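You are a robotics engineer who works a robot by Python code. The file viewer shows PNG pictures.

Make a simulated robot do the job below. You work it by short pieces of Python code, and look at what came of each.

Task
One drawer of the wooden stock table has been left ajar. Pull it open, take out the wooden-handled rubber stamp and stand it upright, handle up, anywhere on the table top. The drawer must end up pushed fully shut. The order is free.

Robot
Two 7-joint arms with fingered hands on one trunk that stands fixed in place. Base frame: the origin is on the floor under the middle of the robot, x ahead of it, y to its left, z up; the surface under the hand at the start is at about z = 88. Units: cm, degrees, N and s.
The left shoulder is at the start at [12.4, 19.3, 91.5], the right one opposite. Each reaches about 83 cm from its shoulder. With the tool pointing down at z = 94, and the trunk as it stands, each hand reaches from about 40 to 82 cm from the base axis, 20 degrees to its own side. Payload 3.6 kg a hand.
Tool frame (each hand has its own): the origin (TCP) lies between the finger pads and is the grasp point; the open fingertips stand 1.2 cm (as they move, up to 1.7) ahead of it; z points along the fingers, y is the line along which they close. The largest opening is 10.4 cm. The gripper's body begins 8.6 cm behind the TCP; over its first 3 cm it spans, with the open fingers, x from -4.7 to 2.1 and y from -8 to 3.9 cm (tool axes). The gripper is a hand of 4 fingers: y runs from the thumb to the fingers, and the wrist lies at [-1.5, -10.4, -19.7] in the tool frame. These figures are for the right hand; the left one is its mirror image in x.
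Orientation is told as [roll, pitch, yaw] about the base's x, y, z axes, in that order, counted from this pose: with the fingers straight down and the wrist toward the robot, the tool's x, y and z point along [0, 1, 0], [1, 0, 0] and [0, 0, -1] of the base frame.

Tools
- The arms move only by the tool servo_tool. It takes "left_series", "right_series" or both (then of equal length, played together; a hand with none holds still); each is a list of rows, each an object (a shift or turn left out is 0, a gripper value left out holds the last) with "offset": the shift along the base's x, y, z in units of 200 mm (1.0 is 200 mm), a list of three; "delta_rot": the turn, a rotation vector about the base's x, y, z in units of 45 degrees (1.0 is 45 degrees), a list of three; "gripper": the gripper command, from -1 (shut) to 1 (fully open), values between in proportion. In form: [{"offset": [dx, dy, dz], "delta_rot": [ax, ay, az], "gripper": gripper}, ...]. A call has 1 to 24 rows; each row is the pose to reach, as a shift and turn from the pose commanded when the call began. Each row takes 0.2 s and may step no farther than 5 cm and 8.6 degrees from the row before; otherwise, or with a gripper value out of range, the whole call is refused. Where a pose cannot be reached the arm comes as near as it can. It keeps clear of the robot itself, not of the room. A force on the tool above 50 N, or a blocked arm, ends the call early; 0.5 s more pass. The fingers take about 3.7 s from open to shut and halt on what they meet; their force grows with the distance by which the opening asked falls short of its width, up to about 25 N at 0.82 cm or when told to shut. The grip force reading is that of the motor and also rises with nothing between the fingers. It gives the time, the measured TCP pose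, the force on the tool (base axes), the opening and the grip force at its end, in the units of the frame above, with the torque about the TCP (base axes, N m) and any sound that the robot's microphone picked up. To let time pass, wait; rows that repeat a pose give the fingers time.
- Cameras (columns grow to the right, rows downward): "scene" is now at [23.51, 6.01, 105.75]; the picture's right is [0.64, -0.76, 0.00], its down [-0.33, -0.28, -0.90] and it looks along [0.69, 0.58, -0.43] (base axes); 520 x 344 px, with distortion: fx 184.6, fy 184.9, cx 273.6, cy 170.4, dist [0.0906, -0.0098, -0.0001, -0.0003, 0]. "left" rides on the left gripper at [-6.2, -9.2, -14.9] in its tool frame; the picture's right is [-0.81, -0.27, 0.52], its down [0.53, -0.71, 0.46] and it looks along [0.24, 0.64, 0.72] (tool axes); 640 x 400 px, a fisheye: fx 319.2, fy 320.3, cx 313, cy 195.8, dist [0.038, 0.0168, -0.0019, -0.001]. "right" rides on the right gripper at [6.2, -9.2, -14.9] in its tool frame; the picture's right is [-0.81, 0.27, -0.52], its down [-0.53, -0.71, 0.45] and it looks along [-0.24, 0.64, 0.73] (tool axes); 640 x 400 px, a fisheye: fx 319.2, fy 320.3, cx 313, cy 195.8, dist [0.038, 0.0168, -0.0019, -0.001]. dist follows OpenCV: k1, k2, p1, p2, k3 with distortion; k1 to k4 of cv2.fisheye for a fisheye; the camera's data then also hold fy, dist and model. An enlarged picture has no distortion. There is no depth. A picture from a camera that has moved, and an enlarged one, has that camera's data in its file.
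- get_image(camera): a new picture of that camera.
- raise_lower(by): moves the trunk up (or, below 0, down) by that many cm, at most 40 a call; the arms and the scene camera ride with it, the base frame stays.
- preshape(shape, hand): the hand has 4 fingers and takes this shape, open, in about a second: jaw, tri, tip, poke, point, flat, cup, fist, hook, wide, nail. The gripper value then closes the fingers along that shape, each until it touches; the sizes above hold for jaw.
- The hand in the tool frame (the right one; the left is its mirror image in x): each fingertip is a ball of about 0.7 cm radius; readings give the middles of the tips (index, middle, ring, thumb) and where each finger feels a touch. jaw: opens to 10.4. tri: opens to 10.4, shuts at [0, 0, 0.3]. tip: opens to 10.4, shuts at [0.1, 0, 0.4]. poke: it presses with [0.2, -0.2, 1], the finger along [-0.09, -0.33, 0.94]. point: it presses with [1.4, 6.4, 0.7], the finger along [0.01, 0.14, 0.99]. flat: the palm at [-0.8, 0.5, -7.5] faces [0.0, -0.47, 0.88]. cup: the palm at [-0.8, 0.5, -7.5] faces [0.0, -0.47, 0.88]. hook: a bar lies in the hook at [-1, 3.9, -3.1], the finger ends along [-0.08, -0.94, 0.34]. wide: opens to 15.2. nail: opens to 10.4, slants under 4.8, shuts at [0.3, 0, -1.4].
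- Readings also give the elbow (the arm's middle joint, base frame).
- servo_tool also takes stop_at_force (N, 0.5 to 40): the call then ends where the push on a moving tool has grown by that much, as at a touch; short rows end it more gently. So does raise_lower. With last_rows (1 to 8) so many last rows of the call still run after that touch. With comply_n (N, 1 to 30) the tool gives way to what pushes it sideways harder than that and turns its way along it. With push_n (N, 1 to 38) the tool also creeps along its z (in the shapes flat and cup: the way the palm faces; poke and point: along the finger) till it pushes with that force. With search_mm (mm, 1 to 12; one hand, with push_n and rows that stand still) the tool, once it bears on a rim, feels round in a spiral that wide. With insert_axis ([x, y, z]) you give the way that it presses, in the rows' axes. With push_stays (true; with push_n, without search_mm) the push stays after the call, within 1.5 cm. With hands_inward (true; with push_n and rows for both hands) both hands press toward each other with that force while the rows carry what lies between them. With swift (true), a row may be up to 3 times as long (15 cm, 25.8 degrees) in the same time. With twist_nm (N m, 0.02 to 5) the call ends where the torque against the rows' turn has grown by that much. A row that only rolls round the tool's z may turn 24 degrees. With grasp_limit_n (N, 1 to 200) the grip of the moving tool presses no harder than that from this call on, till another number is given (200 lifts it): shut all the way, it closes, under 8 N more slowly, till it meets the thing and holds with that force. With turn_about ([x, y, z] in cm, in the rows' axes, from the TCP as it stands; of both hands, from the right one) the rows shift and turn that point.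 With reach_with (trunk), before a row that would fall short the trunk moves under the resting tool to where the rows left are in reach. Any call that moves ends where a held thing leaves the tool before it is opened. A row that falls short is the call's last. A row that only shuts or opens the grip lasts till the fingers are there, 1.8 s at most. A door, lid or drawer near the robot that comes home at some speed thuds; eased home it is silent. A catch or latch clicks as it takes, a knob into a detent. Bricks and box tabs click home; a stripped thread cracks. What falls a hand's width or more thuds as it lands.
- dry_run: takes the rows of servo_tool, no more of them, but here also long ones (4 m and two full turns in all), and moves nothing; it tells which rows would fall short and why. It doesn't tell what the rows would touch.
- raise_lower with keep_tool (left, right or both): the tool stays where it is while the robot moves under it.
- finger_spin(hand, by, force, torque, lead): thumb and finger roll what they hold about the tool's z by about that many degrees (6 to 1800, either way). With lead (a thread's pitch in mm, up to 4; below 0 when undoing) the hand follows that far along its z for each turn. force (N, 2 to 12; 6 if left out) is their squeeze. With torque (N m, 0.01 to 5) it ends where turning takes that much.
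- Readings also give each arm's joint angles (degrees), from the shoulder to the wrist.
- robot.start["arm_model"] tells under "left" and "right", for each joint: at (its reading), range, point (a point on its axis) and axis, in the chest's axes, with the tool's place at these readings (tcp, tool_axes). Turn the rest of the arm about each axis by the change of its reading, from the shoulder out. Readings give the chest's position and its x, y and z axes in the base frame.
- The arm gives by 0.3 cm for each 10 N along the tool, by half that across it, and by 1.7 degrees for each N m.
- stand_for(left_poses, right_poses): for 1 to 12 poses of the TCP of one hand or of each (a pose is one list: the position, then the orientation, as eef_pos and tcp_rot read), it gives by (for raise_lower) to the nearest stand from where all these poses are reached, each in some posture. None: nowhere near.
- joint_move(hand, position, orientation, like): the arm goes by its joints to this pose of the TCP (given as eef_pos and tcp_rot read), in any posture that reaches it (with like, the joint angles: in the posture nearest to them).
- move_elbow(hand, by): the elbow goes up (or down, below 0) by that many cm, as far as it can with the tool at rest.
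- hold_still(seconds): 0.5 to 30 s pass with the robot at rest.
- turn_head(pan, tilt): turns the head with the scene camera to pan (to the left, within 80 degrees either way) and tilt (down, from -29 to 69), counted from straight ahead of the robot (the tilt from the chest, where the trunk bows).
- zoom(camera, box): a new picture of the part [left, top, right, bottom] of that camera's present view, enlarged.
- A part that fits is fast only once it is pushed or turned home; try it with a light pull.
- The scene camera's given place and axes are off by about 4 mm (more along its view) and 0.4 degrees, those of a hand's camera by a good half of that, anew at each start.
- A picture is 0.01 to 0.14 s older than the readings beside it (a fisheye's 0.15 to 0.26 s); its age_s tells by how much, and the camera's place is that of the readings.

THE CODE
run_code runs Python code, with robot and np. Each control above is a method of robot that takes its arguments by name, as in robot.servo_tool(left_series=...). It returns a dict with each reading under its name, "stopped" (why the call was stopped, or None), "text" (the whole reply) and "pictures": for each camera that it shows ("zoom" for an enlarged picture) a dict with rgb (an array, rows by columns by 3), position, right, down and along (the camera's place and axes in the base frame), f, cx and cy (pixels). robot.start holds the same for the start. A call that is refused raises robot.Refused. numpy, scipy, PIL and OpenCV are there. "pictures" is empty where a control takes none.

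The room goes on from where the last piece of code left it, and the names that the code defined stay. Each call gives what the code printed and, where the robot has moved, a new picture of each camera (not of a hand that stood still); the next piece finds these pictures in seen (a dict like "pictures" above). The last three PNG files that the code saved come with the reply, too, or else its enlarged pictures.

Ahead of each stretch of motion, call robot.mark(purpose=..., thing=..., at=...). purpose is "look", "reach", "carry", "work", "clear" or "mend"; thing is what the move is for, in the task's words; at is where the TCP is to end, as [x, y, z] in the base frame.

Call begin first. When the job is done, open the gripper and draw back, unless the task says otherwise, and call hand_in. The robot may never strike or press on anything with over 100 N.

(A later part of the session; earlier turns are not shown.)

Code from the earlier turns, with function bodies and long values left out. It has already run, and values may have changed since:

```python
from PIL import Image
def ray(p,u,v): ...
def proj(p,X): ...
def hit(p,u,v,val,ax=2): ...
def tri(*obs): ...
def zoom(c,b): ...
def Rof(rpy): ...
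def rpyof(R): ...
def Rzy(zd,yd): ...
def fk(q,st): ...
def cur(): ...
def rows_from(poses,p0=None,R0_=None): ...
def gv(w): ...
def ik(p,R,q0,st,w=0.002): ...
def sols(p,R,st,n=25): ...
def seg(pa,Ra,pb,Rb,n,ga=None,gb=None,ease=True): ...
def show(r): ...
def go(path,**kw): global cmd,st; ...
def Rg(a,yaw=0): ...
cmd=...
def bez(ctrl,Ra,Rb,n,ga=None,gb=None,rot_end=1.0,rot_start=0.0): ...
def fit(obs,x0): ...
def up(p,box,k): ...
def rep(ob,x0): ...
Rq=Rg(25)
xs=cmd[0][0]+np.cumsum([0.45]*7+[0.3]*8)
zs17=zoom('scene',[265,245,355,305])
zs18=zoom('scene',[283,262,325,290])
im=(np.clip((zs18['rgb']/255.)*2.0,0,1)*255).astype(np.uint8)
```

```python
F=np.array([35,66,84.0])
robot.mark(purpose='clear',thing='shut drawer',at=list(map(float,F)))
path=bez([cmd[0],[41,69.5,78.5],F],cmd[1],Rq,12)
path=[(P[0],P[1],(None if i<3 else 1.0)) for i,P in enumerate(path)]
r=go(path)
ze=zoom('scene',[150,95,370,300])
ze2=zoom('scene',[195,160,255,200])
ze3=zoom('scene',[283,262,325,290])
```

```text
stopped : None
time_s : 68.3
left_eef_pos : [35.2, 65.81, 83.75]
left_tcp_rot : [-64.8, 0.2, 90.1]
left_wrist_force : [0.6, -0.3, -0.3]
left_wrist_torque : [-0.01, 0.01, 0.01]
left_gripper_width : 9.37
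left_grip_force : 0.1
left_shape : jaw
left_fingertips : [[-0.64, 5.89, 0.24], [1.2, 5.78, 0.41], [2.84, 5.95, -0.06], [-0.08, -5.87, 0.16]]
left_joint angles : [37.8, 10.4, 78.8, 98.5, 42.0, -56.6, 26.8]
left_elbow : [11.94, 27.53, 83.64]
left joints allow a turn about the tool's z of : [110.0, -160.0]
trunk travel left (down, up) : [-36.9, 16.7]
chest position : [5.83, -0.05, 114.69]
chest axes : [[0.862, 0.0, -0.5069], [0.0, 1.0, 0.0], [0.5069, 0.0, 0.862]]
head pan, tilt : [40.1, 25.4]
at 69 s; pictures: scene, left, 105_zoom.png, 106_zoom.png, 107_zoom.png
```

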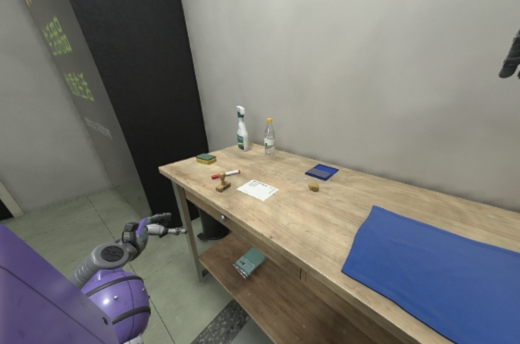

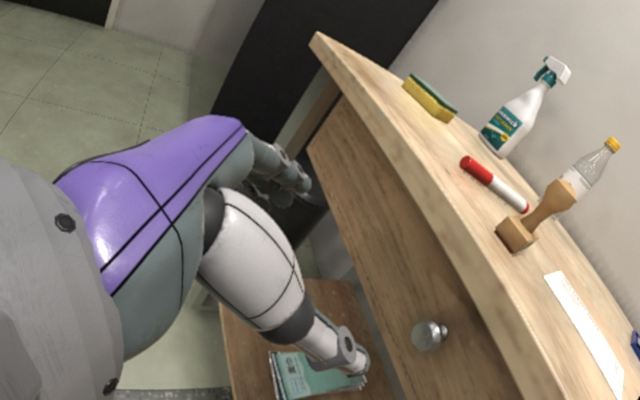

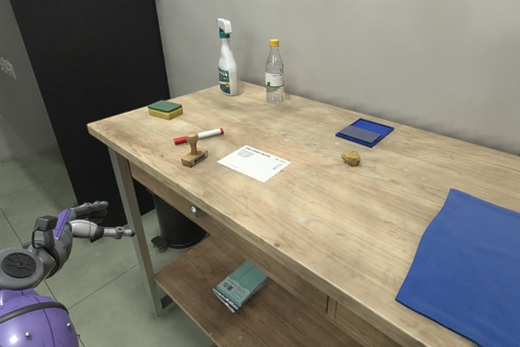

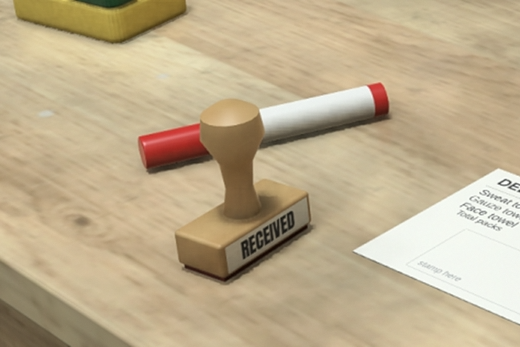

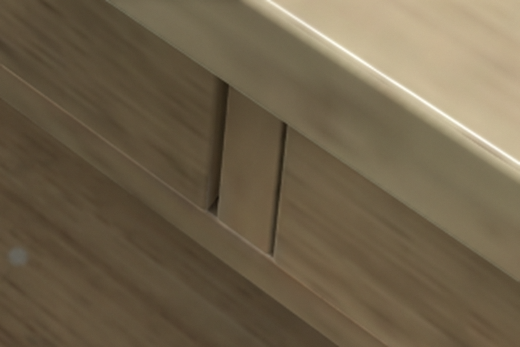

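Request:
hand_in()

```text
Handed in.
```

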